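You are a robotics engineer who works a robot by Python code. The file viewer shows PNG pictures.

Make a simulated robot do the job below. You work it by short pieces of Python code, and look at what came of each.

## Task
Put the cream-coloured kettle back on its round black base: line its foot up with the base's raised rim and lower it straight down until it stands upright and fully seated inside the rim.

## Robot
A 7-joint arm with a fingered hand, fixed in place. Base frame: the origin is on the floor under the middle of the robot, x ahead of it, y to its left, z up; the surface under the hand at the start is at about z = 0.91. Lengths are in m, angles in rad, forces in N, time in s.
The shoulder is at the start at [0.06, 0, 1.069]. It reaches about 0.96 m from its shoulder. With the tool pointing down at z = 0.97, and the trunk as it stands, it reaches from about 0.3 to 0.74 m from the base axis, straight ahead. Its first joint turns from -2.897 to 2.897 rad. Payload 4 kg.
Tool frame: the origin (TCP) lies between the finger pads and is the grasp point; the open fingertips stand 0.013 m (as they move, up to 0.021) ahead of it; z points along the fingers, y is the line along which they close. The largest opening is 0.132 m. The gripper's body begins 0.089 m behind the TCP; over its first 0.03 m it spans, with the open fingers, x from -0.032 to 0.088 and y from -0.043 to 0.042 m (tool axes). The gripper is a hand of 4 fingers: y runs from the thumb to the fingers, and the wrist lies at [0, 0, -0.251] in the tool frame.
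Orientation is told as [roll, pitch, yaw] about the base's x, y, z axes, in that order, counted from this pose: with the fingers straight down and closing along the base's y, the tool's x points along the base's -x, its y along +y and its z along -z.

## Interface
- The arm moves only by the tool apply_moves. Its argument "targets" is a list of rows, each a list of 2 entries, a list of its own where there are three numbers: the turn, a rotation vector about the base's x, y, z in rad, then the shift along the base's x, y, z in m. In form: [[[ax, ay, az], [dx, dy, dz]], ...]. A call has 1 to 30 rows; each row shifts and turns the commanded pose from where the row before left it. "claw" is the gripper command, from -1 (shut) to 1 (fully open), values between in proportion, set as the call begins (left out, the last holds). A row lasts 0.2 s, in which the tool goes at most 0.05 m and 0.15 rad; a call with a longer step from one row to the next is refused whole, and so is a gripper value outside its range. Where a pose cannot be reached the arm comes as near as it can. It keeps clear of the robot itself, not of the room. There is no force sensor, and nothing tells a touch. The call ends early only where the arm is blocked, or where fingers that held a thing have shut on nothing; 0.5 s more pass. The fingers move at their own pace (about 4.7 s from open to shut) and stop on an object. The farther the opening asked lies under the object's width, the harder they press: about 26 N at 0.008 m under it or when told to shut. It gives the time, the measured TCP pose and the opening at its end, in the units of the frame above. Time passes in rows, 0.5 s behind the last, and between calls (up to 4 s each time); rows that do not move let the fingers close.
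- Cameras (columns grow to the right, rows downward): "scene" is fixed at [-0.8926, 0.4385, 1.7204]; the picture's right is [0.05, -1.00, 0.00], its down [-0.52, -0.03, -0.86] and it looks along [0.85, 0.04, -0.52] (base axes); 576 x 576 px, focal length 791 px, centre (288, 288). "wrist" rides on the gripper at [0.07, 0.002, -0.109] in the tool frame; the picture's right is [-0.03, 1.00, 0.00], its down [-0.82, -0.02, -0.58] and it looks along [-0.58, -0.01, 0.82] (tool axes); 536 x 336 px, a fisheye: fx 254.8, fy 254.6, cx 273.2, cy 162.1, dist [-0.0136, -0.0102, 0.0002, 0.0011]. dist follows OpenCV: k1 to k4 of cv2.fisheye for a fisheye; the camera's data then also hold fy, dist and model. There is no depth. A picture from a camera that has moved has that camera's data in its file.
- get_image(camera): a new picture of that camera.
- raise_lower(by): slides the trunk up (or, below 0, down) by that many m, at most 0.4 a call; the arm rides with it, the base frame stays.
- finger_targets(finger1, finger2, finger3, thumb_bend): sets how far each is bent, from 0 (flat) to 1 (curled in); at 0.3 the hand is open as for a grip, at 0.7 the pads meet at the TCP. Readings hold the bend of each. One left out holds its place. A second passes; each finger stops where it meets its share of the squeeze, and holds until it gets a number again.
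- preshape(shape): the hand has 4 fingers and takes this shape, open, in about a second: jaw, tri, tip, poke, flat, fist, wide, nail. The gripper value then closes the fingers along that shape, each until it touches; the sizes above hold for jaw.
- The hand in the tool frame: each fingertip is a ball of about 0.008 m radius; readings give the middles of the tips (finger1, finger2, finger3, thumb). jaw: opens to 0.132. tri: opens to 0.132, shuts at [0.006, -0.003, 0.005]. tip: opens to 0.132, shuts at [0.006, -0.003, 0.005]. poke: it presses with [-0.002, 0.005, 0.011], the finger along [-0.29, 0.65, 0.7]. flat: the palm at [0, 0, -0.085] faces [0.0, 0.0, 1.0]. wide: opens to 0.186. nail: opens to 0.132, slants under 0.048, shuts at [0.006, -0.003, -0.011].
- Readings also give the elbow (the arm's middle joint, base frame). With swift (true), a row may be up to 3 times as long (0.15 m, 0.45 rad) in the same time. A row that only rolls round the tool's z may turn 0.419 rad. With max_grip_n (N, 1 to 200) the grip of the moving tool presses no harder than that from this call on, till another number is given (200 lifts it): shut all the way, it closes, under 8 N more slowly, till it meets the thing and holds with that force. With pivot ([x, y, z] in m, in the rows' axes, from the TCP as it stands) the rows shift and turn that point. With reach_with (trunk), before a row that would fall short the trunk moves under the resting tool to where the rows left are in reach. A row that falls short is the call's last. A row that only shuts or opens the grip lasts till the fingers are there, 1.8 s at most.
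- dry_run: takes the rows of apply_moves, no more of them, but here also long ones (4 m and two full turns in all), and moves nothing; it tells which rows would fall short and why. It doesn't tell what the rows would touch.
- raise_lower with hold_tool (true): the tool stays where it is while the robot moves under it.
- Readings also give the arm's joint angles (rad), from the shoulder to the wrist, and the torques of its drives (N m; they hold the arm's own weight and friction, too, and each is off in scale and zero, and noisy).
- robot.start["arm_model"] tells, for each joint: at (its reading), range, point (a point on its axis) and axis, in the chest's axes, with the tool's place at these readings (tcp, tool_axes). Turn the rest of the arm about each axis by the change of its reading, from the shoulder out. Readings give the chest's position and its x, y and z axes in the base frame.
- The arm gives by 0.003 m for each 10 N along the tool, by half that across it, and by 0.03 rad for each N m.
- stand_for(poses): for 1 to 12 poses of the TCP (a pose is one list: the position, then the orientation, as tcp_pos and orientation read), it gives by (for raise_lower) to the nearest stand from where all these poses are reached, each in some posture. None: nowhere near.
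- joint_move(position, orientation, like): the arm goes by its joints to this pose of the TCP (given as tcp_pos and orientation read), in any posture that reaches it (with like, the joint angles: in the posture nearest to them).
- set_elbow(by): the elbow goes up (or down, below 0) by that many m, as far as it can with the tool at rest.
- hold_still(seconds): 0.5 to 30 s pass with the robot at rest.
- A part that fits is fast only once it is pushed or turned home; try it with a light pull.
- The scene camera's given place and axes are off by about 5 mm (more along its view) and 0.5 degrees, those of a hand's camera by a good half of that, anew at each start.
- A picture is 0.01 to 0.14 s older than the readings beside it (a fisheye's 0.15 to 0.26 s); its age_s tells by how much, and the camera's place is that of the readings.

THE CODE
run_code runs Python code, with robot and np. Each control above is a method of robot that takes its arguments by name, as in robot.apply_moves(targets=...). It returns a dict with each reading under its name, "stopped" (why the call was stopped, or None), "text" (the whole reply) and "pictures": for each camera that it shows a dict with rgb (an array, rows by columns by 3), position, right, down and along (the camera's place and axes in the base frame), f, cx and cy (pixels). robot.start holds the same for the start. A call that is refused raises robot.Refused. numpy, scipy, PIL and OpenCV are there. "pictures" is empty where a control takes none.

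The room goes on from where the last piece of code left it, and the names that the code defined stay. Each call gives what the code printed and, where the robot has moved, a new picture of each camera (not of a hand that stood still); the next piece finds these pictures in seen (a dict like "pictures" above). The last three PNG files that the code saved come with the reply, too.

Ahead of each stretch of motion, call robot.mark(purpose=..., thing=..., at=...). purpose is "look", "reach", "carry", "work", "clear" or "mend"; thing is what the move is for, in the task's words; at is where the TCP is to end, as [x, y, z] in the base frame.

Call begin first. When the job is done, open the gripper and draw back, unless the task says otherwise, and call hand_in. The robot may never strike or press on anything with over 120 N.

Request:
begin()

```text
The code runs in /workdir/runs/start0.
t: 0.0
tcp_pos: [-0.0169, 0.4503, 1.2155]
orientation: [-0.001, -0.001, 0.001]
finger_gap: 0.132
shape: jaw
bend: [0.3, 0.3, 0.3, 0.3]
fingertips: [[0.0187, 0.0745, 0.0052], [-0.0182, 0.0744, 0.0042], [-0.0173, -0.0743, 0.0046], [0.0179, -0.0736, 0.0052]]
joint angles: [-1.592, 0.255, 0.199, 1.285, -0.049, 1.606, 0.213]
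joint torques: [-0.34, -12.32, 0.29, -6.81, 0.02, -0.08, -0.06]
elbow: [0.0515, 0.1289, 1.4168]
trunk travel left (down, up): [-0.514, 0.076]
chest position: [0.0007, 0.0003, 1.0694]
chest axes: [[1.0, 0.0, -0.0001], [0.0, 1.0, -0.0001], [0.0001, 0.0001, 1.0]]
at 0 s; pictures: scene, wrist
```

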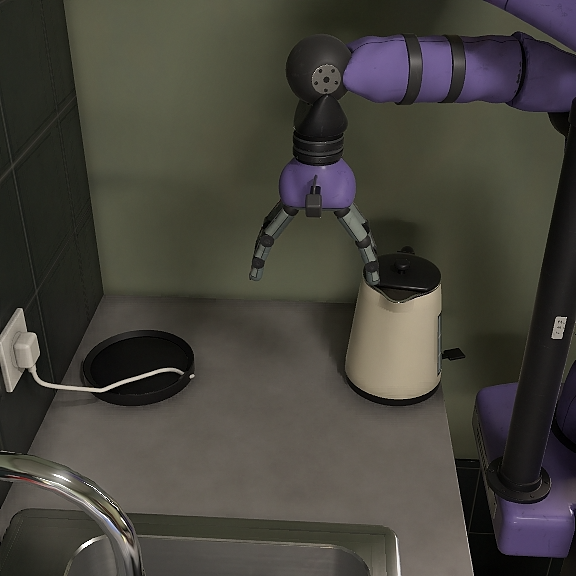

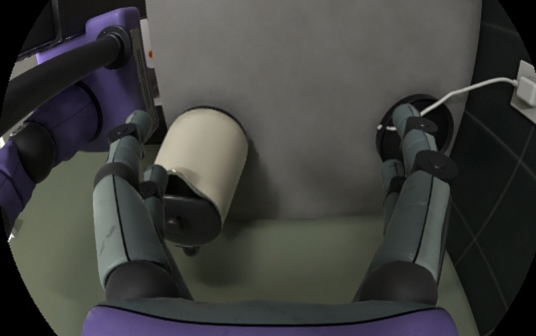

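```python
from PIL import Image
import cv2
S=robot.start
print(S.keys())
for k,p in S['pictures'].items():
    print(k,{a:b for a,b in p.items() if a!='rgb'})
print(S['arm_model'])
sc=S['pictures']['scene']; wr=S['pictures']['wrist']
def crop(p,box,s,name):
    im=Image.fromarray(p['rgb']).crop(box); im=im.resize((im.width*s,im.height*s),Image.BICUBIC); im.save(name)
crop(sc,(0,290,220,430),5,'a.png')
crop(sc,(320,230,490,420),5,'b.png')
crop(wr,(0,0,536,336),3,'c.png')
```

```text
dict_keys(['stopped', 'text', 't', 'tcp_pos', 'orientation', 'finger_gap', 'shape', 'bend', 'fingertips', 'joint angles', 'joint torques', 'elbow', 'trunk travel left (down, up)', 'chest position', 'chest axes', 'pictures', 'arm_model'])
scene {'position': array([-0.8926,  0.4385,  1.7204]), 'right': array([ 0.0492, -0.9988,  0.    ]), 'down': array([-0.5176, -0.0255, -0.8553]), 'along': array([ 0.8542,  0.0421, -0.5182]), 'f': 791.3, 'cx': 288.0, 'cy': 288.0, 'age_s': 0.09}
wrist {'position': array([-0.0886,  0.4522,  1.3257]), 'right': array([2.660e-02, 9.997e-01, 7.000e-04]), 'down': array([ 0.8159, -0.0222,  0.5777]), 'along': array([ 0.5775, -0.0148, -0.8163]), 'f': 254.8, 'cx': 273.2, 'cy': 162.1, 'fy': 254.6, 'dist': array([-0.0136, -0.0102,  0.0002,  0.0011]), 'model': 'fisheye', 'age_s': 0.216}
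{'at': [-1.59226, 0.25569, 0.19827, 1.28509, -0.04939, 1.60535, 0.21241], 'range': [[-2.86234, 2.86234], [-1.46608, 2.05949], [-2.56563, 2.56563], [0.03491, 2.56563], [-2.86234, 2.86234], [-2.00713, 2.00713], [-3.00197, 3.00197]], 'point': [[0.0599, -0.0001, -0.1654], [0.0599, -0.0001, 0.0002], [0.0593, 0.0279, 0.1075], [0.0497, 0.1287, 0.3485], [0.0296, 0.2311, 0.3896], [-0.0176, 0.4506, 0.3975], [-0.0176, 0.4506, 0.3275]], 'axis': [[0.0001, 0.0001, -1.0], [-0.9998, -0.0215, -0.0001], [-0.0055, 0.2527, 0.9675], [-0.9761, -0.2117, 0.0497], [-0.2101, 0.977, 0.0349], [-0.9776, -0.2103, 0.0003], [-0.0004, 0.0002, -1.0]], 'slides': [False, False, False, False, False, False, False], 'tcp': [-0.0177, 0.4507, 0.1461], 'tool_axes': [[-1.0, 0.0006, 0.0004], [0.0006, 1.0, 0.0002], [-0.0004, 0.0002, -1.0]]}
at 0 s; pictures: a.png, b.png, c.png
```

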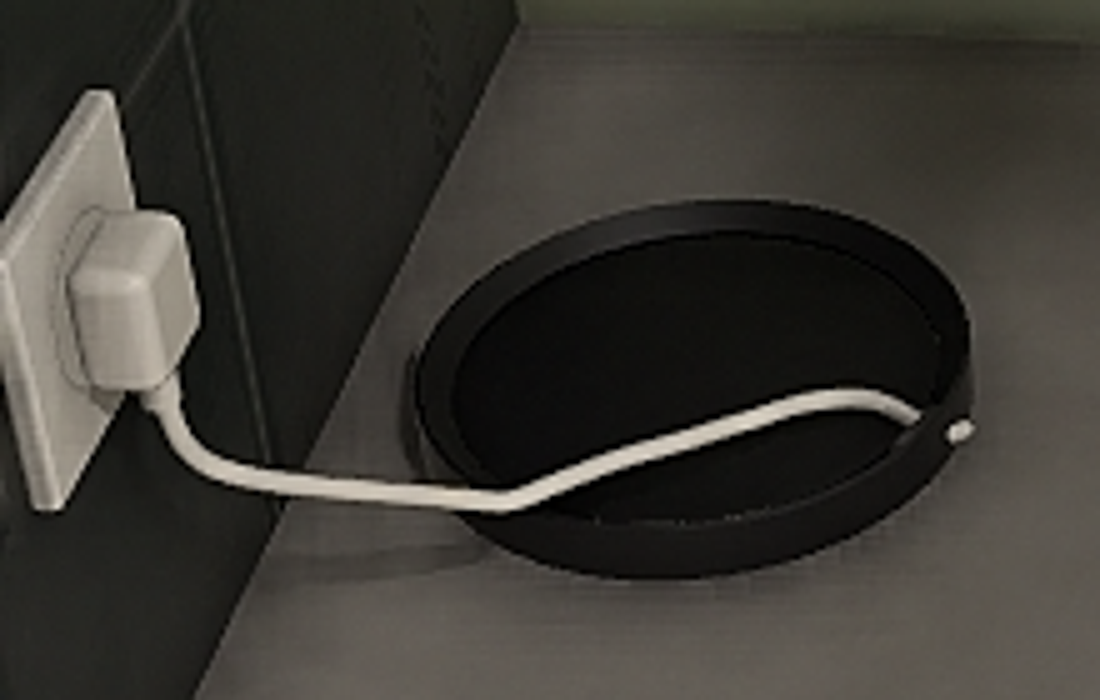

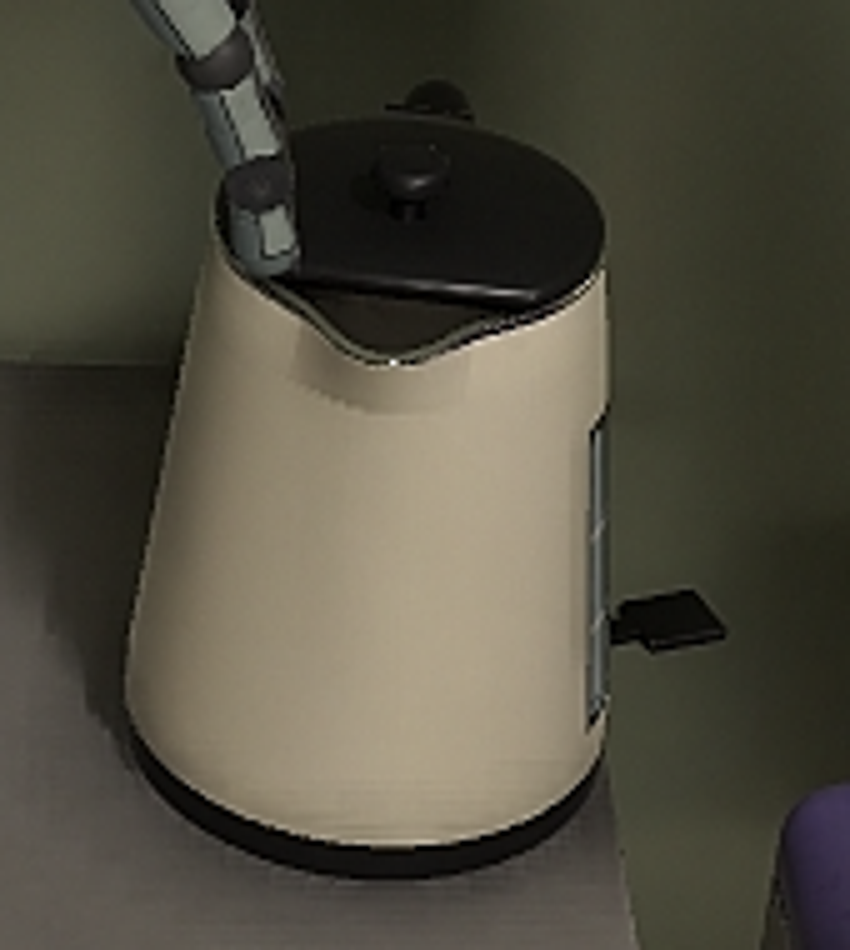

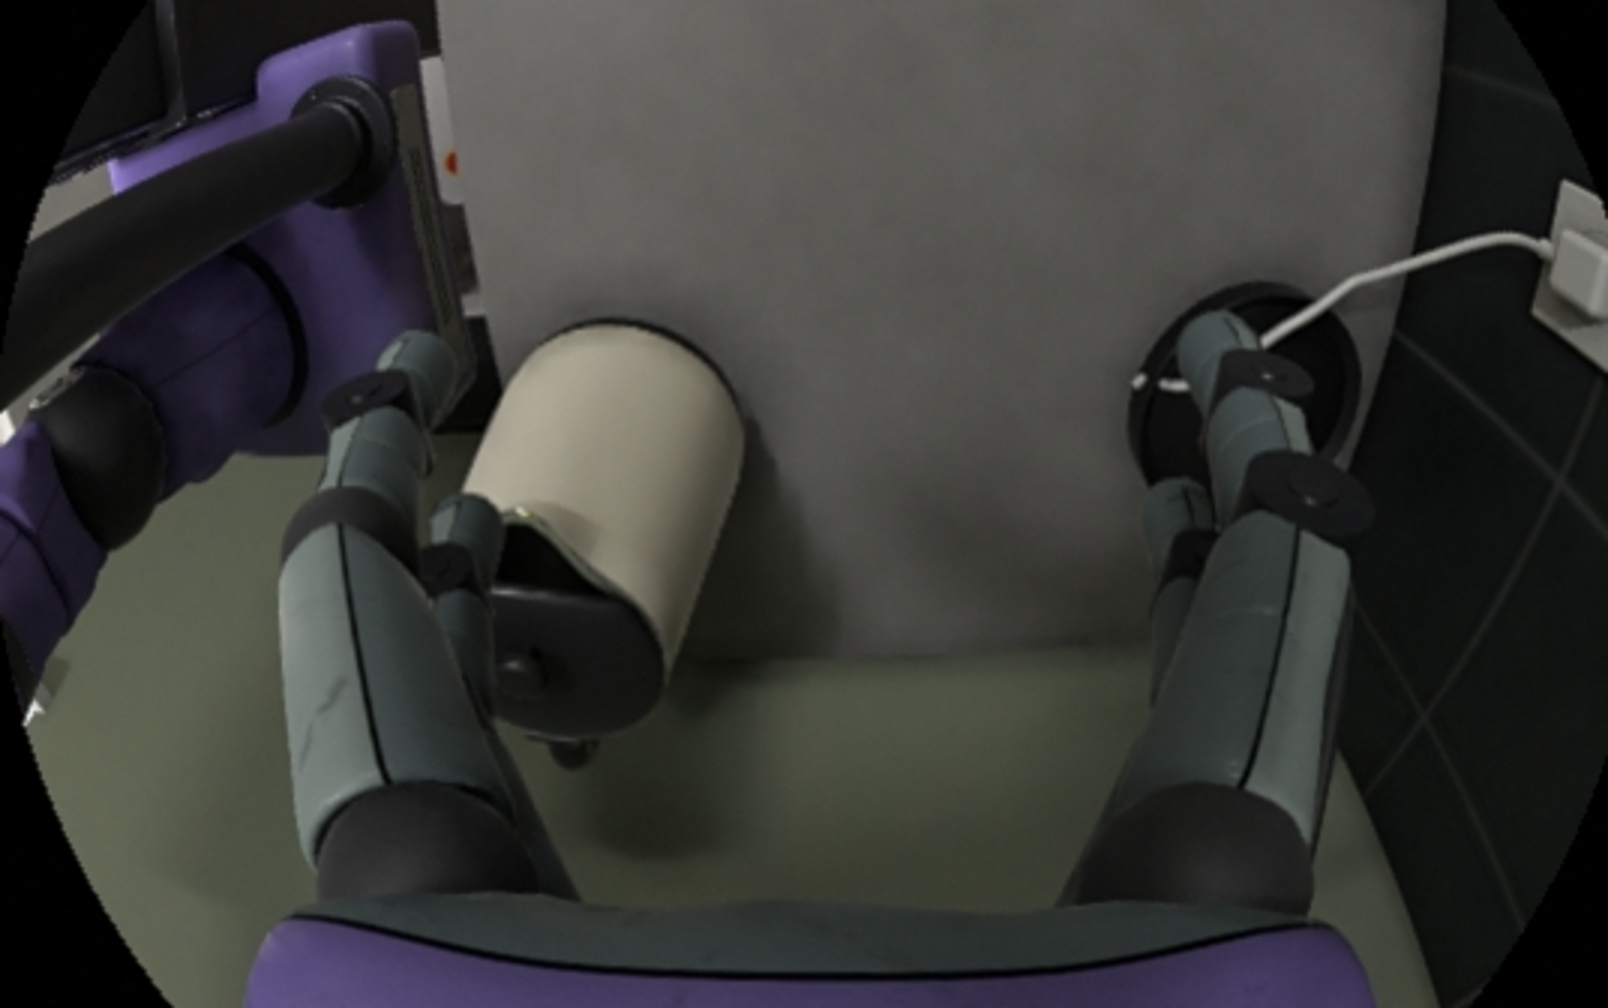

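```python
def ray(p,u,v):
    if p.get('model')=='fisheye':
        K=np.array([[p['f'],0,p['cx']],[0,p['fy'],p['cy']],[0,0,1]])
        x,y=cv2.fisheye.undistortPoints(np.array([[[u,v]]],float),K,np.array(p['dist'],float))[0,0]
    else:
        x=(u-p['cx'])/p['f']; y=(v-p['cy'])/p['f']
    d=x*np.array(p['right'])+y*np.array(p['down'])+np.array(p['along'])
    return np.array(p['position']),d/np.linalg.norm(d)
def onz(p,u,v,z):
    o,d=ray(p,u,v); return o+d*(z-o[2])/d[2]
def proj(p,P):
    P=np.atleast_2d(P)-p['position']
    x=P@p['right'];y=P@p['down'];z=P@p['along']
    if p.get('model')=='fisheye':
        r=np.hypot(x,y); th=np.arctan2(r,z); k=p['dist']
        td=th*(1+k[0]*th**2+k[1]*th**4+k[2]*th**6+k[3]*th**8)
        return np.c_[p['cx']+p['f']*td*x/r,p['cy']+p['fy']*td*y/r]
    return np.c_[p['cx']+p['f']*x/z,p['cy']+p['f']*y/z]
def tri(*obs):
    A=np.zeros((3,3));b=np.zeros(3);rs=[]
    for p,u,v in obs:
        o,d=ray(p,u,v);M=np.eye(3)-np.outer(d,d);A+=M;b+=M@o;rs.append((o,M))
    X=np.linalg.solve(A,b)
    return X.round(4),[round(float(np.linalg.norm(M@(X-o))),4) for o,M in rs]
A=lambda x,y:(sc,x/5-.5,290+y/5-.5)
B=lambda x,y:(sc,320+x/5-.5,230+y/5-.5)
C=lambda x,y:(wr,x/3-.5,y/3-.5)
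print('knob',tri(B(410,165),C(518,675)))
print('spout',tri(B(393,362),C(522,515)))
print('handle top',tri(B(437,100),C(572,752)))
print('cord end',tri(A(962,431),C(1138,381)))
print('cord kink',tri(A(510,502),C(1357,280)))
print('cord plug',tri(A(160,395),C(1545,248)))
print('lid corner',tri(B(285,275),C(625,605)))
for n,q in dict(kfront=B(385,880),kl=B(128,720),kr=B(606,750),bl=A(415,400),br=A(972,380),bf=A(670,578),corner=A(520,25),edge=B(620,850),back=B(0,362)).items():
    print(n,onz(*q,0.91).round(3))
for n,q in dict(kfront=C(615,318),back=C(900,655),edge=C(460,150),wall=C(1430,150)).items():
    print(n,onz(*q,0.91).round(3))
```

```text
knob (array([0.1335, 0.3232, 1.1425]), [0.0045, 0.0045])
spout (array([0.0771, 0.3308, 1.1098]), [0.0045, 0.0045])
handle top (array([0.2553, 0.3025, 1.097 ]), [0.0062, 0.0062])
cord end (array([0.1126, 0.6405, 0.9394]), [0.0027, 0.0027])
cord kink (array([0.0239, 0.7605, 0.975 ]), [0.0034, 0.0034])
cord plug (array([-0.0385,  0.8319,  1.0579]), [0.0043, 0.0043])
lid corner (array([0.1272, 0.3609, 1.1073]), [0.0061, 0.0061])
kfront [0.092 0.315 0.91 ]
kl [0.172 0.395 0.91 ]
kr [0.163 0.237 0.91 ]
bl [0.161 0.838 0.91 ]
br [0.181 0.652 0.91 ]
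bf [0.073 0.732 0.91 ]
corner [0.401 0.862 0.91 ]
edge [0.111 0.238 0.91 ]
back [0.395 0.441 0.91 ]
kfront [0.078 0.325 0.91 ]
back [0.373 0.504 0.91 ]
edge [-0.038  0.244  0.91 ]
wall [-0.061  0.86   0.91 ]
at 0 s; pictures: none, as the robot has not moved
```

```python
def avg(cam,n=6):
    ps=[robot.get_image(camera=cam)['pictures'][cam] for _ in range(n)]
    p=dict(ps[-1]); p['f32']=np.mean([q['rgb'].astype(np.float32) for q in ps],0); p['rgb']=p['f32'].round().astype(np.uint8); return p
sc0=avg('scene',8); wr0=avg('wrist',8)
def show(p,box,s,name,g=0.6,pts=None):
    a=p.get('f32',p['rgb'].astype(np.float32))[box[1]:box[3],box[0]:box[2]]
    a=cv2.resize(a,None,fx=s,fy=s,interpolation=cv2.INTER_CUBIC)
    a=(255*(np.clip(a,0,255)/255)**g).astype(np.uint8).copy()
    for P,c in (pts or []):
        for u,v in proj(p,P):
            cv2.circle(a,(int(round((u+.5-box[0])*s-.5)),int(round((v+.5-box[1])*s-.5))),1,c,-1)
    Image.fromarray(a).save(name)
show(sc0,(70,315,210,420),8,'a.png',0.5)
show(sc0,(235,150,480,420),4,'b.png')
show(wr0,(130,90,270,270),6,'c.png')
print(robot.get_image(camera='scene')['text'])
```

```text
taken
at 0 s; pictures: a.png, b.png, c.png
```

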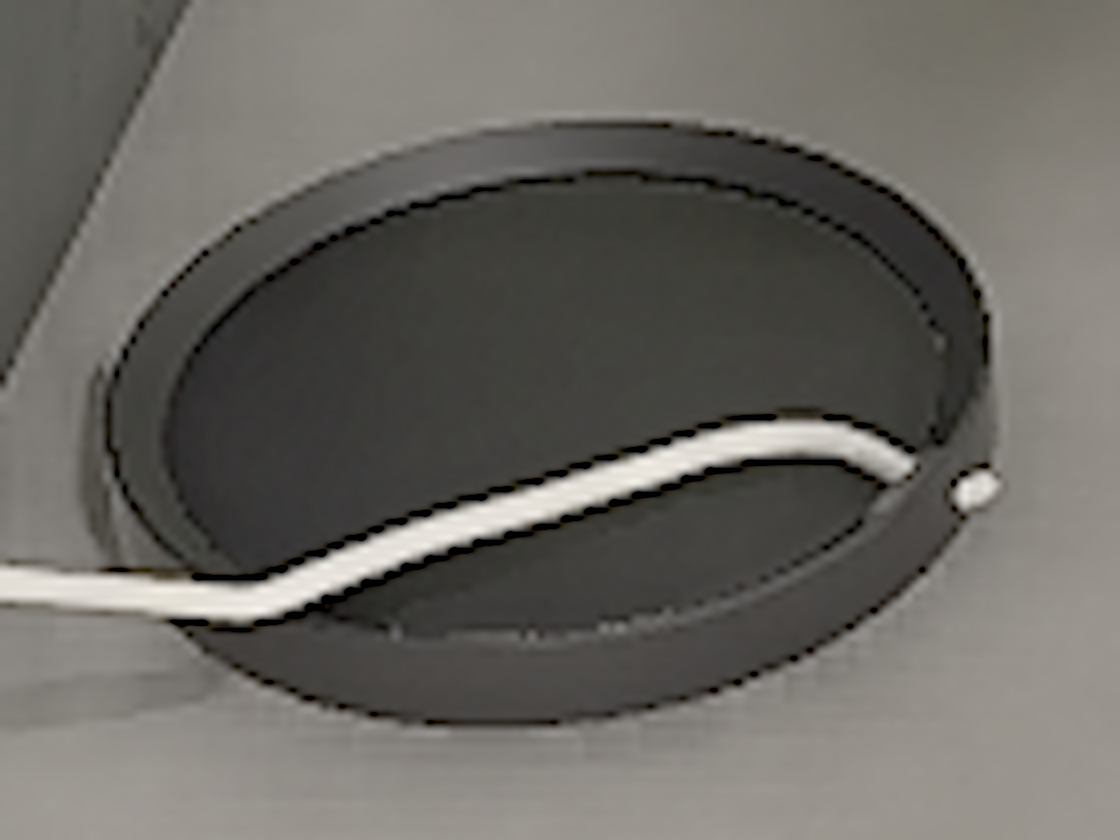

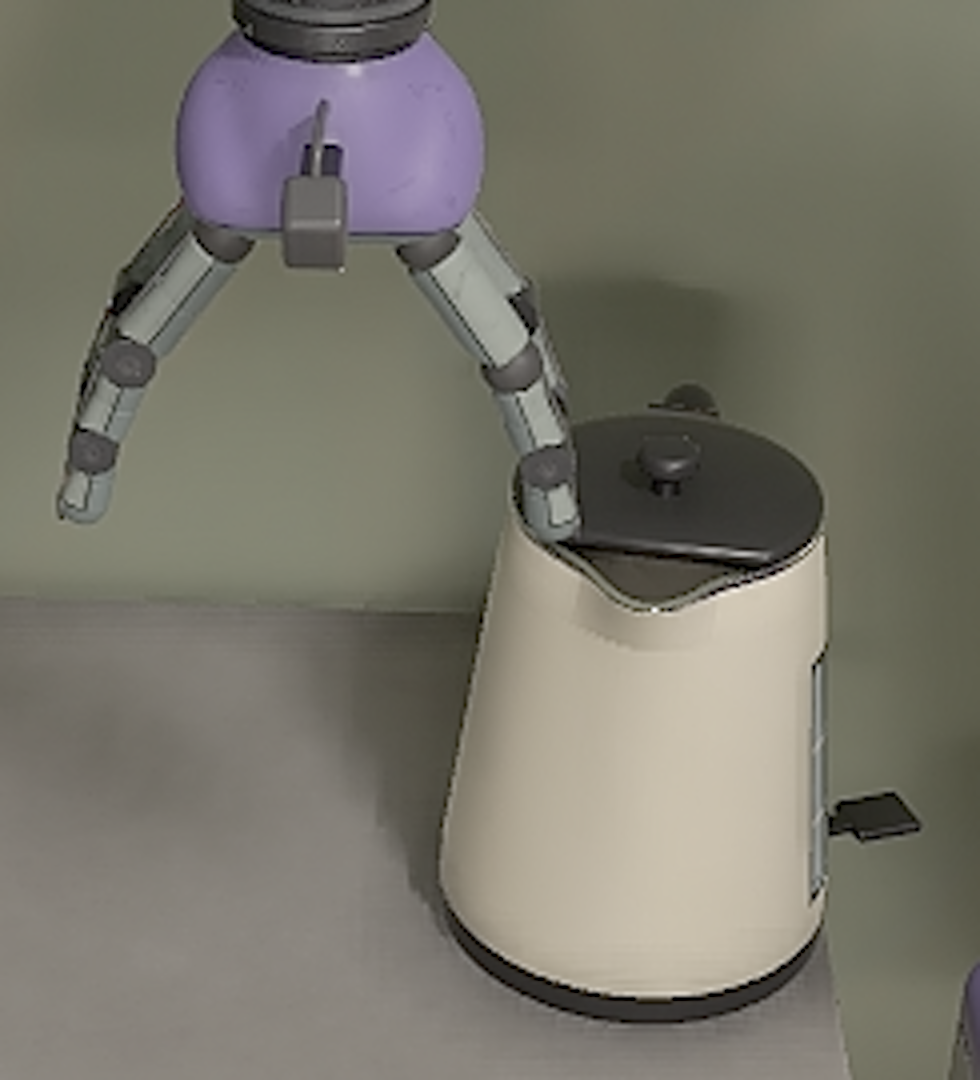

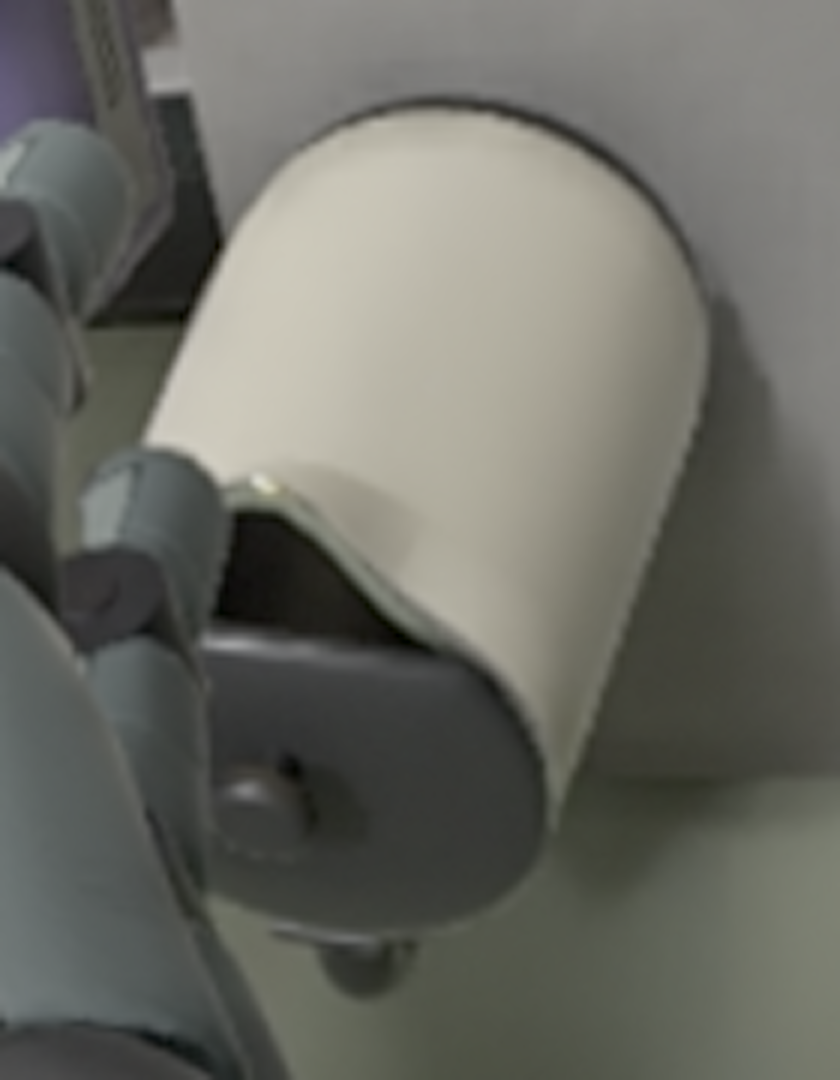

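```python
from scipy.optimize import least_squares
from scipy.spatial.transform import Rotation as Ro
from scipy.ndimage import map_coordinates, gaussian_filter1d
R0=np.diag([-1.,1,-1])
def Rt(o): return Ro.from_euler('xyz',o).as_matrix()@R0
def ori(R): return Ro.from_matrix(R@R0.T).as_euler('xyz')
def adj(p,c):
    q=dict(p); M=np.c_[p['right'],p['down'],p['along']]
    q['position']=p['position']+M@c[:3]; M2=M@Ro.from_rotvec(c[3:]).as_matrix()
    q['right'],q['down'],q['along']=M2.T; return q
def circ(c,r,n=120,a0=0,a1=2*np.pi):
    t=np.linspace(a0,a1,n); return np.c_[c[0]+r*np.cos(t),c[1]+r*np.sin(t),np.full(n,c[2])]
def dcurve(p,P,uv):
    Q=proj(p,P); a=Q[:-1];b=Q[1:];out=[]
    for x in uv:
        t=np.clip(((x-a)*(b-a)).sum(1)/((b-a)**2).sum(1),0,1); e=x-(a+t[:,None]*(b-a)); i=np.argmin((e**2).sum(1))
        d=(b-a)[i]; out.append((d[0]*e[i,1]-d[1]*e[i,0])/np.linalg.norm(d))
    return np.array(out)
def sil(p,c,za,ra,zb,rb,side):
    k=(rb-ra)/(zb-za); o=p['position']; d=o[:2]-c[:2]; D=np.linalg.norm(d); rc=ra+k*(o[2]-za)
    t=np.arctan2(d[1],d[0])+side*np.arccos(rc/D); z=np.linspace(za,zb,30); r=ra+k*(z-za)
    return np.c_[c[0]+r*np.cos(t),c[1]+r*np.sin(t),z]
def px(box,s,L): return np.array(L,float)/s+np.array(box)-.5
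a_=lambda L:px((70,315),8,L); b_=lambda L:px((235,150),4,L); c_=lambda L:px((130,90),6,L); w_=lambda L:px((0,0),3,L)
OBS=dict(
 s_btop=a_([(108,420),(140,325),(250,225),(400,155),(600,120),(760,138),(900,205),(975,285),(530,640),(400,635),(700,612),(820,555)]),
 s_bbot=a_([(240,675),(350,712),(500,728),(650,712),(800,660),(920,585),(975,520)]),
 s_bfl=a_([(168,420),(200,335),(320,243),(470,188),(620,173),(760,196),(880,262),(942,345)]),
 s_foot=b_([(470,958),(540,1002),(600,1018),(660,1022),(730,1012),(790,980)]),
 s_body=b_([(462,930),(520,972),(590,994),(660,998),(730,987),(790,955)]),
 s_L=b_([(503,540),(480,660),(455,790),(444,850)]), s_R=b_([(828,550),(828,620),(827,905)]),
 s_lid=b_([(600,418),(740,425),(800,457),(823,500),(513,490)]),
 w_foot=c_([(370,103),(440,94),(520,105),(600,146),(660,205),(690,255)]),
 w_body=c_([(370,118),(440,109),(520,122),(600,163),(660,222)]),
 w_L=c_([(700,420),(650,570),(590,740)]), w_R=c_([(215,270),(150,430)]),
 w_lid=c_([(547,810),(520,880),(450,926),(300,930),(230,905),(520,710)]),
 w_btop=w_([(1128,420),(1140,475),(1360,385),(1345,465)]), w_bbot=w_([(1200,297),(1255,281),(1165,328)]))
tips=np.array(S['tcp_pos'])+np.array([[0.018,0.074,0.005],[0.018,-0.074,0.005],[-0.018,0.074,0.005],[-0.018,-0.074,0.005]])@Rt(S['orientation']).T
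names='kx ky z0 rf hf r0 r1 H rl Hl bx by Rb Hb Ri Hi'.split()
x0=np.r_[0.16,0.316,0.91,0.076,0.012,0.078,0.057,0.195,0.056,0.203,0.15,0.745,0.09,0.022,0.079,0.012,np.zeros(12)]
def curves(x):
    kx,ky,z0,rf,hf,r0,r1,H,rl,Hl,bx,by,Rb,Hb,Ri,Hi=x[:16]; cams=dict(s=adj(sc0,x[16:22]),w=adj(wr0,x[22:28])); out={}
    for n,p in cams.items():
        out[n+'_btop']=circ((bx,by,z0+Hb),Rb); out[n+'_bbot']=circ((bx,by,z0),Rb); out[n+'_bfl']=circ((bx,by,z0+Hi),Ri)
        out[n+'_foot']=circ((kx,ky,z0),rf); out[n+'_body']=circ((kx,ky,z0+hf),rf+.001); out[n+'_lid']=circ((kx,ky,z0+Hl),rl)
        out[n+'_L']=sil(p,np.r_[kx,ky],z0+0.012,r0,z0+0.195,r1,-1); out[n+'_R']=sil(p,np.r_[kx,ky],z0+.012,r0,z0+0.195,r1,1)
    return cams,out
pairs=[(b_([(655,609)])[0],c_([(262,485)])[0]),(a_([(977,488)])[0],w_([(1138,381)])[0]),(a_([(255,603)])[0],w_([(1357,280)])[0]),(b_([(670,452)])[0],c_([(258,820)])[0])]
def res(x):
    cams,cv=curves(x); r=[dcurve(cams[k[0]],cv[k],v)/0.5 for k,v in OBS.items()]
    r.append((proj(cams['s'],tips[:2])-b_([(84,498),(552,516)])).ravel()/0.8)
    r.append((proj(cams['w'],tips)-w_([(1218,352),(416,370),(1178,512),(466,526)])).ravel()/2.5)
    for a,b in pairs:
        o1,d1=ray(cams['s'],*a);o2,d2=ray(cams['w'],*b);n=np.cross(d1,d2);r.append([(o1-o2)@n/np.linalg.norm(n)/0.0012])
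    r.append(x[16:]/np.r_[.004,.004,.008,[.007]*3,[.003]*3,[.005]*3]); r.append([(x[2]-.91)/.006,(x[7]-.195)/.01])
    return np.concatenate(r)
f=least_squares(res,x0,x_scale=0.01); X=f.x; sd=np.sqrt(np.diag(np.linalg.inv(f.jac.T@f.jac)))
for n,v,s in zip(names,X,sd): print(n,round(v,4),round(s,4))
print(X[16:].round(4),np.sqrt(np.mean(f.fun**2)))
cams,cv=curves(X)
for a,b in pairs: print(tri((cams['s'],*a),(cams['w'],*b)))
print('handle',tri((cams['s'],*b_([(690,405)])[0]),(cams['w'],*c_([(365,955)])[0])))
show(cams['s'],(70,240,480,420),3,'a.png',pts=[(v,(255,0,0)) for k,v in cv.items() if k[0]=='s'])
show(cams['w'],(120,80,480,270),4,'b.png',pts=[(v,(255,0,0)) for k,v in cv.items() if k[0]=='w'])
```

```text
kx 0.1532 0.0025
ky 0.3199 0.0012
z0 0.9162 0.0027
rf 0.0772 0.0011
hf 0.0126 0.0006
r0 0.079 0.0007
r1 0.0599 0.0007
H 0.195 0.01
rl 0.0593 0.0005
Hl 0.1967 0.0016
bx 0.1386 0.0026
by 0.7353 0.0021
Rb 0.0899 0.0006
Hb 0.0211 0.0006
Ri 0.0786 0.0008
Hi 0.0146 0.001
[-0.0023  0.0074  0.0017 -0.0002  0.0002 -0.0086  0.0004  0.0014 -0.0018
  0.0008 -0.0001 -0.0034] 1.4588014253137007
(array([0.0802, 0.3297, 1.1034]), [0.0013, 0.0013])
(array([0.1186, 0.6454, 0.9257]), [0.0003, 0.0003])
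(array([0.0242, 0.7649, 0.9659]), [0.0004, 0.0004])
(array([0.1422, 0.3215, 1.1352]), [0.0003, 0.0003])
handle (array([0.2574, 0.303 , 1.0907]), [0.0024, 0.0024])
at 0 s; pictures: a.png, b.png
```

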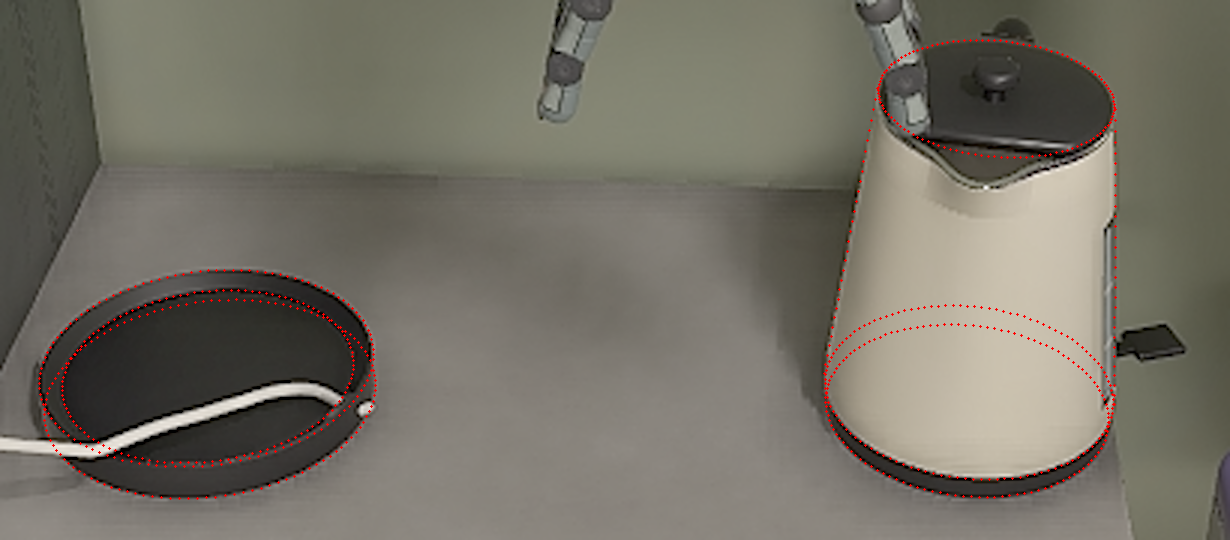

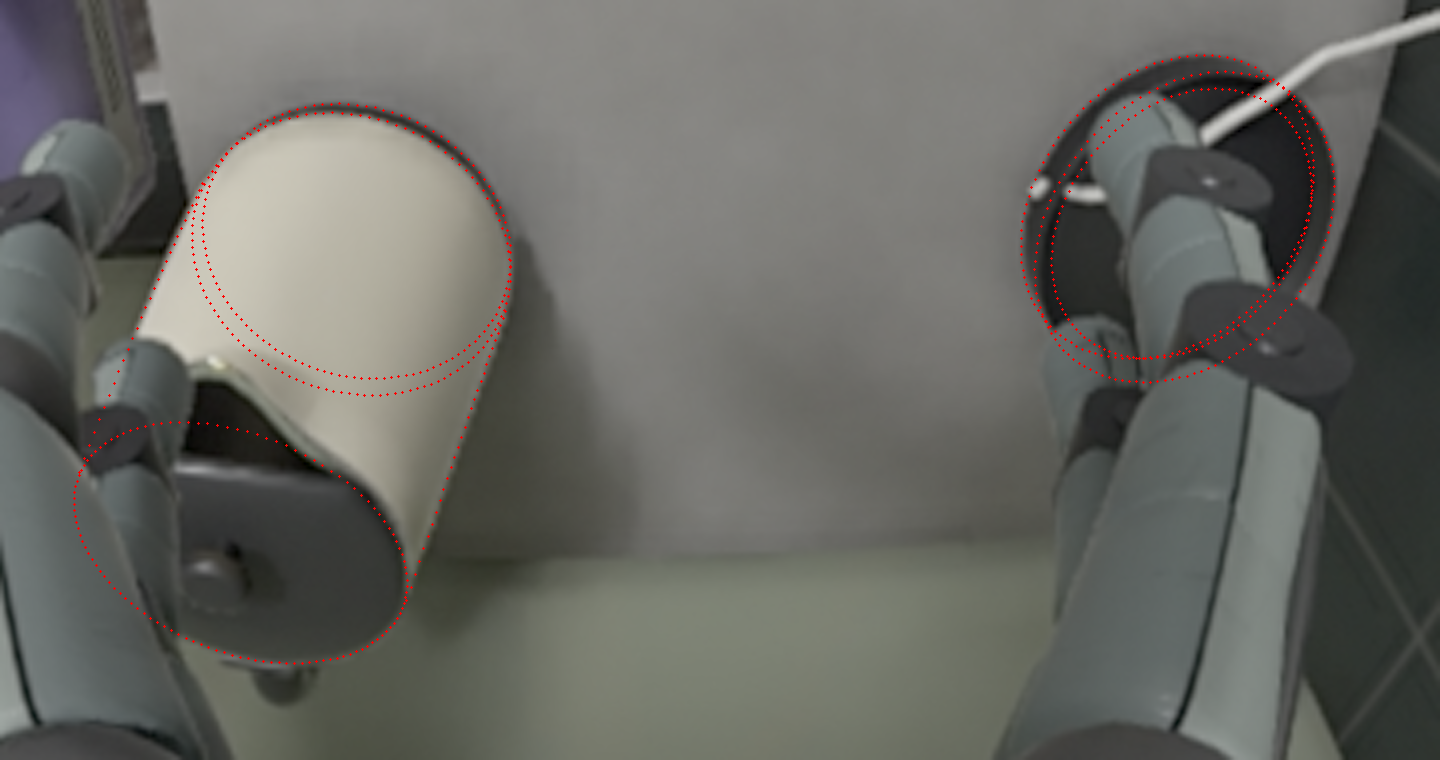

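```python
cs,cw=cams['s'],cams['w']
def onplane(p,u,v,P0,n):
    o,d=ray(p,u,v); return o+d*((np.array(P0)-o)@n)/(d@n)
T0=np.array(S['tcp_pos']);RS=Rt(S['orientation'])
for n,(q,xx) in dict(b=((222,240),.018),j1=((130,366),.028),j2=((93,455),.027),t=((84,498),.018),b2=((430,245),.018),j12=((512,370),.018),j22=((546,470),.027),t2=((552,516),.018),
   in1=((238,268),.018),in2=((165,342),.018),in3=((140,385),.018),in4=((122,432),.018),in5=((111,478),.018),r1=((410,272),.018),r2=((484,358),.018),r3=((503,398),.018),r4=((517,445),.018),r5=((524,495),.018)).items():
    P=onplane(cs,*b_([q])[0],T0+RS@[xx,0,0],RS[:,0]); print(n,(RS.T@(P-T0)).round(4))
z0=X[2]
print('corner',onz(cs,103.5,294.5,z0).round(3),'wall',onz(cs,39,429,z0).round(3),onz(cw,476,49,z0).round(3),'edge',onz(cs,443.5,400,z0).round(3),onz(cs,473,570,z0).round(3))
print('plug',tri((cs,27,352),(cw,527,88)))
print('mast foot',tri((cs,518,478),(cw,113,46)))
print('lever',onplane(cs,460,353,[0.14,0,0],np.array([1,0,0])).round(3))
def Rside(psi,pitch=0):
    z=np.array([np.cos(psi)*np.cos(pitch),np.sin(psi)*np.cos(pitch),-np.sin(pitch)]); x=np.array([np.cos(psi)*np.sin(pitch),np.sin(psi)*np.sin(pitch),np.cos(pitch)])
    return np.c_[x,np.cross(z,x),z]
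def flip(R): return R@np.diag([-1,-1,1.])
K=np.array([X[0],X[1],1.07]);Bc=np.array([X[10],X[11],1.085])
for fl in (0,1):
  for psi in (-10,15,35):
    R=Rside(np.radians(psi),np.radians(5)); R=flip(R) if fl else R
    pre=K-0.09*R[:,2]; d=np.radians(55-psi if psi>10 else 45)
    rows=[[Ro.from_matrix(R@RS.T).as_rotvec().tolist(),(pre-T0).tolist()],[[0,0,0],(K-pre).tolist()],[[0,0,0],[0,0,.07]],[[0,0,d],(Bc-K).tolist()],[[0,0,0],[0,0,-.07]]]
    try: print(fl,psi,round(np.linalg.norm(rows[0][0]),2),robot.dry_run(targets=rows)['text'])
    except robot.Refused as e: print(fl,psi,e)
```

```text
b [ 0.018  0.031 -0.086]
j1 [ 0.028   0.0582 -0.0477]
j2 [ 0.027   0.07   -0.0156]
t [0.018  0.0739 0.0052]
b2 [ 0.018  -0.0313 -0.0863]
j12 [ 0.018  -0.0581 -0.045 ]
j22 [ 0.027  -0.0699 -0.0153]
t2 [ 0.018  -0.0734  0.0063]
in1 [ 0.018   0.0261 -0.0768]
in2 [ 0.018   0.0482 -0.051 ]
in3 [ 0.018   0.0559 -0.0358]
in4 [ 0.018   0.0617 -0.019 ]
in5 [ 0.018   0.0653 -0.0024]
r1 [ 0.018  -0.0257 -0.0772]
r2 [ 0.018  -0.0493 -0.0488]
r3 [ 0.018  -0.0559 -0.0352]
r4 [ 0.018  -0.0611 -0.0188]
r5 [ 0.018  -0.0642 -0.001 ]
corner [0.371 0.856 0.916] wall [-0.013  0.855  0.916] [-0.063  0.854  0.916] edge [0.094 0.242 0.916] [-0.233  0.243  0.916]
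plug (array([-0.0435,  0.8358,  1.0814]), [0.0004, 0.0004])
mast foot (array([-0.06  ,  0.1536,  0.9046]), [0.0004, 0.0004])
lever [0.14  0.217 0.975]
0 -10 3.01 would fall short: row 1, 2, 3, 4, 5 (row 1: joint 6 at its end (1 is at the shoulder); short by 0.149 m and 2.304 rad; another posture of the arm reaches the last pose; with reach_with the robot looks for a place from which the rows are in reach)
fingertips at the last pose, as now bent (base frame): [[0.186, 0.679, 1.102], [0.183, 0.677, 1.066], [0.098, 0.798, 1.067], [0.101, 0.8, 1.102]]
0 15 2.95 would fall short: row 1, 2, 3, 4, 5 (row 1: the arm would meet the robot's body; short by 0.133 m and 1.763 rad; another posture of the arm reaches the last pose; with reach_with the robot looks for a place from which the rows are in reach)
fingertips at the last pose, as now bent (base frame): [[0.202, 0.699, 1.102], [0.2, 0.696, 1.066], [0.079, 0.781, 1.067], [0.081, 0.784, 1.102]]
0 35 2.7 would fall short: row 1, 2, 3, 4, 5 (row 1: the arm would meet the robot's body; short by 0.137 m and 1.484 rad; another posture of the arm reaches the last pose; with reach_with the robot looks for a place from which the rows are in reach)
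fingertips at the last pose, as now bent (base frame): [[0.202, 0.699, 1.102], [0.2, 0.696, 1.066], [0.079, 0.781, 1.067], [0.081, 0.784, 1.102]]
1 -10 1.49 would fall short: row 1 (row 1: the arm would meet the robot's body; short by 0.015 m and 0.105 rad; another posture of the arm reaches the last pose; with reach_with the robot looks for a place from which the rows are in reach)
fingertips at the last pose, as now bent (base frame): [[0.098, 0.798, 1.067], [0.101, 0.8, 1.102], [0.186, 0.679, 1.102], [0.183, 0.677, 1.066]]
1 15 1.5 would fall short: row 3 (row 3: the arm would meet the robot's body; short by 0.022 m and 0.0 rad; another posture of the arm reaches the last pose; with reach_with the robot looks for a place from which the rows are in reach)
fingertips at the last pose, as now bent (base frame): [[0.079, 0.781, 1.067], [0.081, 0.784, 1.102], [0.202, 0.699, 1.102], [0.2, 0.696, 1.066]]
1 35 1.58 would fall short: row 1, 2, 3, 4 (row 1: the arm would meet the robot's body; short by 0.081 m and 0.524 rad; another posture of the arm reaches the last pose; with reach_with the robot looks for a place from which the rows are in reach)
fingertips at the last pose, as now bent (base frame): [[0.079, 0.781, 1.067], [0.081, 0.783, 1.102], [0.202, 0.699, 1.102], [0.2, 0.696, 1.066]]
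at 0 s; pictures: scene, wrist
```

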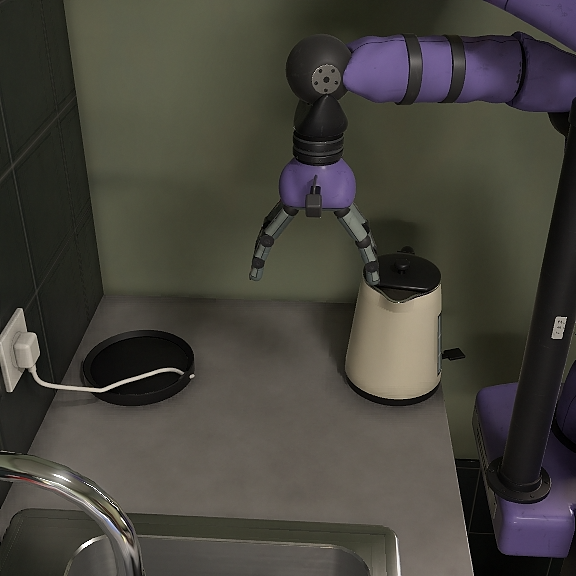

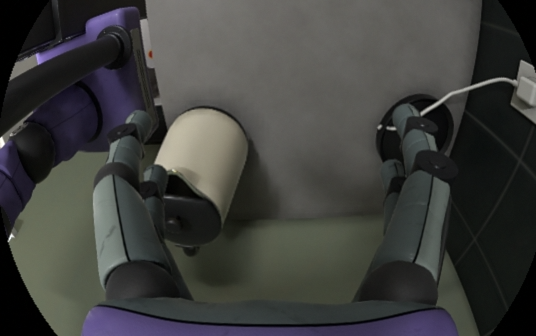

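```python
from scipy.spatial.transform import Slerp, RotationSpline
from scipy.interpolate import PchipInterpolator
def RG(psi,p): return flip(Rside(np.radians(psi),np.radians(p)))
def torows(P,Rs):
    return [[Ro.from_matrix(Rs[i+1]@Rs[i].T).as_rotvec().tolist(),(np.array(P[i+1])-P[i]).tolist()] for i in range(len(P)-1)]
Z=np.array([0,0,1.])
K=np.array([X[0],X[1],1.072]);Bc=np.array([X[10],X[11],1.087])
for p in (0,10,20):
  for psi in (-20,-10,0,8):
    R=RG(psi,p);R2=RG(psi+50,p); h=np.r_[np.cos(np.radians(psi)),np.sin(np.radians(psi)),0]
    P=[T0,K-0.055*h+[0,0.01,0.10],K-0.03*h+0.01*Z,K,K+0.05*Z,Bc+0.05*Z,Bc,Bc-0.10*R2[:,2]]
    Rs=[RS,RG(psi,p+15),R,R,R,R2,R2,R2]
    print(p,psi,robot.dry_run(targets=torows(P,Rs))['text'].split('\n')[0][:170])
```

```text
0 -20 would fall short: row 1, 2 (row 1: the arm would meet the robot's body; short by 0.022 m and 0.192 rad; another posture of the arm reaches the last pose; with reach_with 
0 -10 every row is in reach
0 0 every row is in reach
0 8 every row is in reach
10 -20 every row is in reach
10 -10 every row is in reach
10 0 every row is in reach
10 8 every row is in reach
20 -20 every row is in reach
20 -10 every row is in reach
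20 0 every row is in reach
20 8 every row is in reach
at 0 s; pictures: scene, wrist
```

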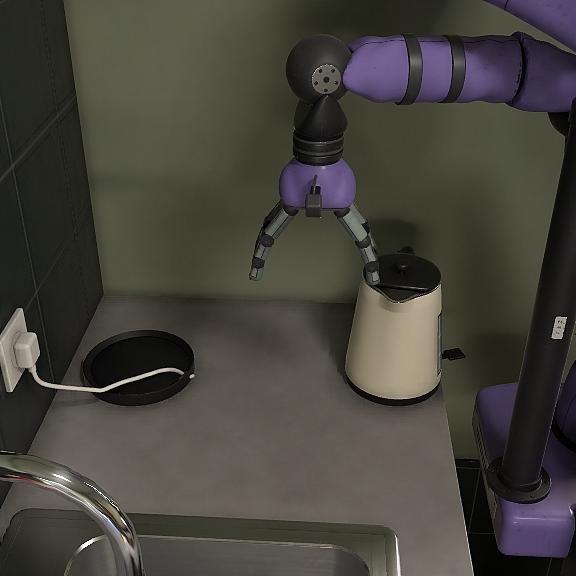

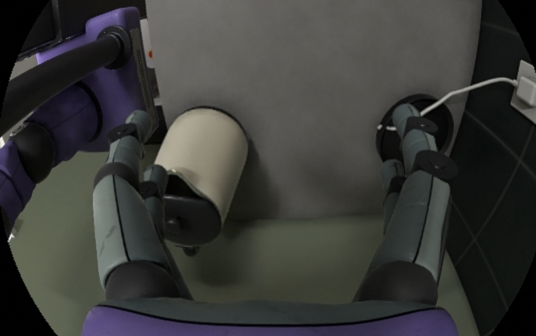

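```python
cmdP=np.array(S['arm_model']['tcp'])+np.array(S['chest position']); cmdR=Rt([0,0,0])
def ease(n):
    t=np.linspace(0,1,n+1); return 3*t**2-2*t**3
def line(P1,R1,n):
    s=ease(n); sl=Slerp([0,1],Ro.from_matrix([cmdR,R1]))
    return [cmdP+(np.array(P1)-cmdP)*a for a in s],list(sl(np.clip(s,0,1)).as_matrix())
LOG=[]
def go(P,Rs,check=True,**kw):
    global cmdP,cmdR,last
    rows=torows(P,Rs)
    if check:
        t=robot.dry_run(targets=rows)['text']
        if not t.startswith('every row'): print('NOT MOVED',t); return None
    last=robot.apply_moves(targets=rows,**kw); print(last['text']); LOG.append(last)
    if last['stopped']: cmdP=np.array(last['tcp_pos']);cmdR=Rt(last['orientation'])
    else: cmdP=np.array(P[-1]);cmdR=Rs[-1]
    print('err',(np.array(last['tcp_pos'])-P[-1]).round(4),Ro.from_matrix(Rt(last['orientation'])@Rs[-1].T).as_rotvec().round(4))
    return last
PSI=2; h=np.r_[np.cos(np.radians(PSI)),np.sin(np.radians(PSI)),0]
pre=K-0.055*h+[0,0.003,0.022]
P,Rs=line(pre,RG(PSI,14),15)
t=robot.dry_run(targets=torows(P+[K,K+0.06*Z],Rs+[RG(PSI,5)]*2))['text']; print(t)
if t.startswith('every row'):
    robot.mark(purpose='reach',thing='cream-coloured kettle',at=K.round(3).tolist())
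    r=robot.preshape(shape='wide'); print(r['fingertips'],r['bend'])
    go(P,Rs)
```

```text
every row is in reach
fingertips at the last pose, as now bent (base frame): [[0.154, 0.393, 1.113], [0.157, 0.393, 1.149], [0.162, 0.246, 1.149], [0.159, 0.245, 1.113]]
[[0.0176, 0.1013, -0.0128], [-0.0183, 0.1007, -0.0116], [-0.0189, -0.1011, -0.0121], [0.0189, -0.101, -0.0142]] [0.03, 0.03, 0.03, 0.0]
t: 5.1
tcp_pos: [0.0974, 0.3207, 1.0939]
orientation: [-0.003, -1.329, 0.035]
finger_gap: 0.1853
shape: wide
bend: [0.03, 0.03, 0.03, 0.0]
fingertips: [[0.0184, 0.1018, -0.0112], [-0.018, 0.1021, -0.0119], [-0.018, -0.1023, -0.0121], [0.0189, -0.101, -0.0142]]
joint angles: [-1.583, 0.408, 0.67, 2.208, -1.052, 1.861, 1.192]
joint torques: [-0.08, -11.53, 2.28, -4.32, -0.32, 1.03, -0.06]
elbow: [0.0353, 0.1711, 1.3952]
joints allow a turn about the tool's z of: [0.175, -4.189]
trunk travel left (down, up): [-0.514, 0.076]
chest position: [0.0005, 0.0002, 1.0691]
chest axes: [[1.0, 0.0, 0.0002], [0.0, 1.0, 0.0], [-0.0002, 0.0, 1.0]]
err [-0.0008 -0.0003 -0.0001] [-0.0006 -0.0026 -0.0028]
at 5 s; pictures: scene, wrist
```

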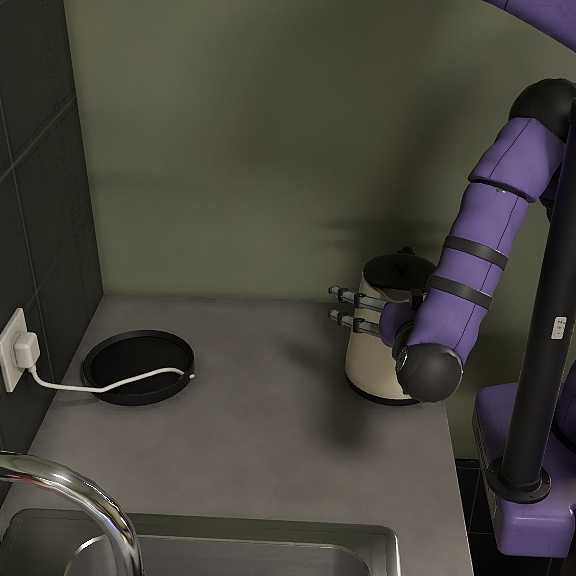

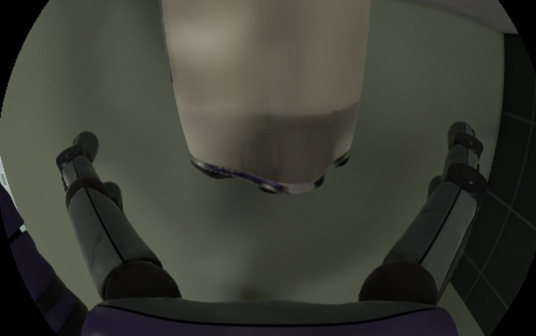

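```python
sc1=avg('scene',5); wr1=avg('wrist',5); st1=last
cw1=adj(wr1,X[22:28]); cs1=adj(sc1,X[16:22])
def kmodel(p,c,zb):
    return [(sil(p,np.array(c),zb+.012,X[5],zb+.195,X[6],s),(255,0,0)) for s in(-1,1)]+[(circ((c[0],c[1],zb+.188),0.0606),(0,255,0)),(circ((c[0],c[1],zb),X[3]),(0,255,0))]
def tipsW(st): return np.array(st['tcp_pos'])+np.array(st['fingertips'])@Rt(st['orientation']).T
show(cw1,(130,0,400,220),5,'a.png',pts=kmodel(cw1,X[:2],z0)+[(np.array([[0.0802,0.3297,1.1034]]),(0,255,255))])
show(cs1,(315,235,455,415),6,'b.png',pts=[(tipsW(st1),(255,0,0))])
```

```text
at 5 s; pictures: a.png, b.png
```

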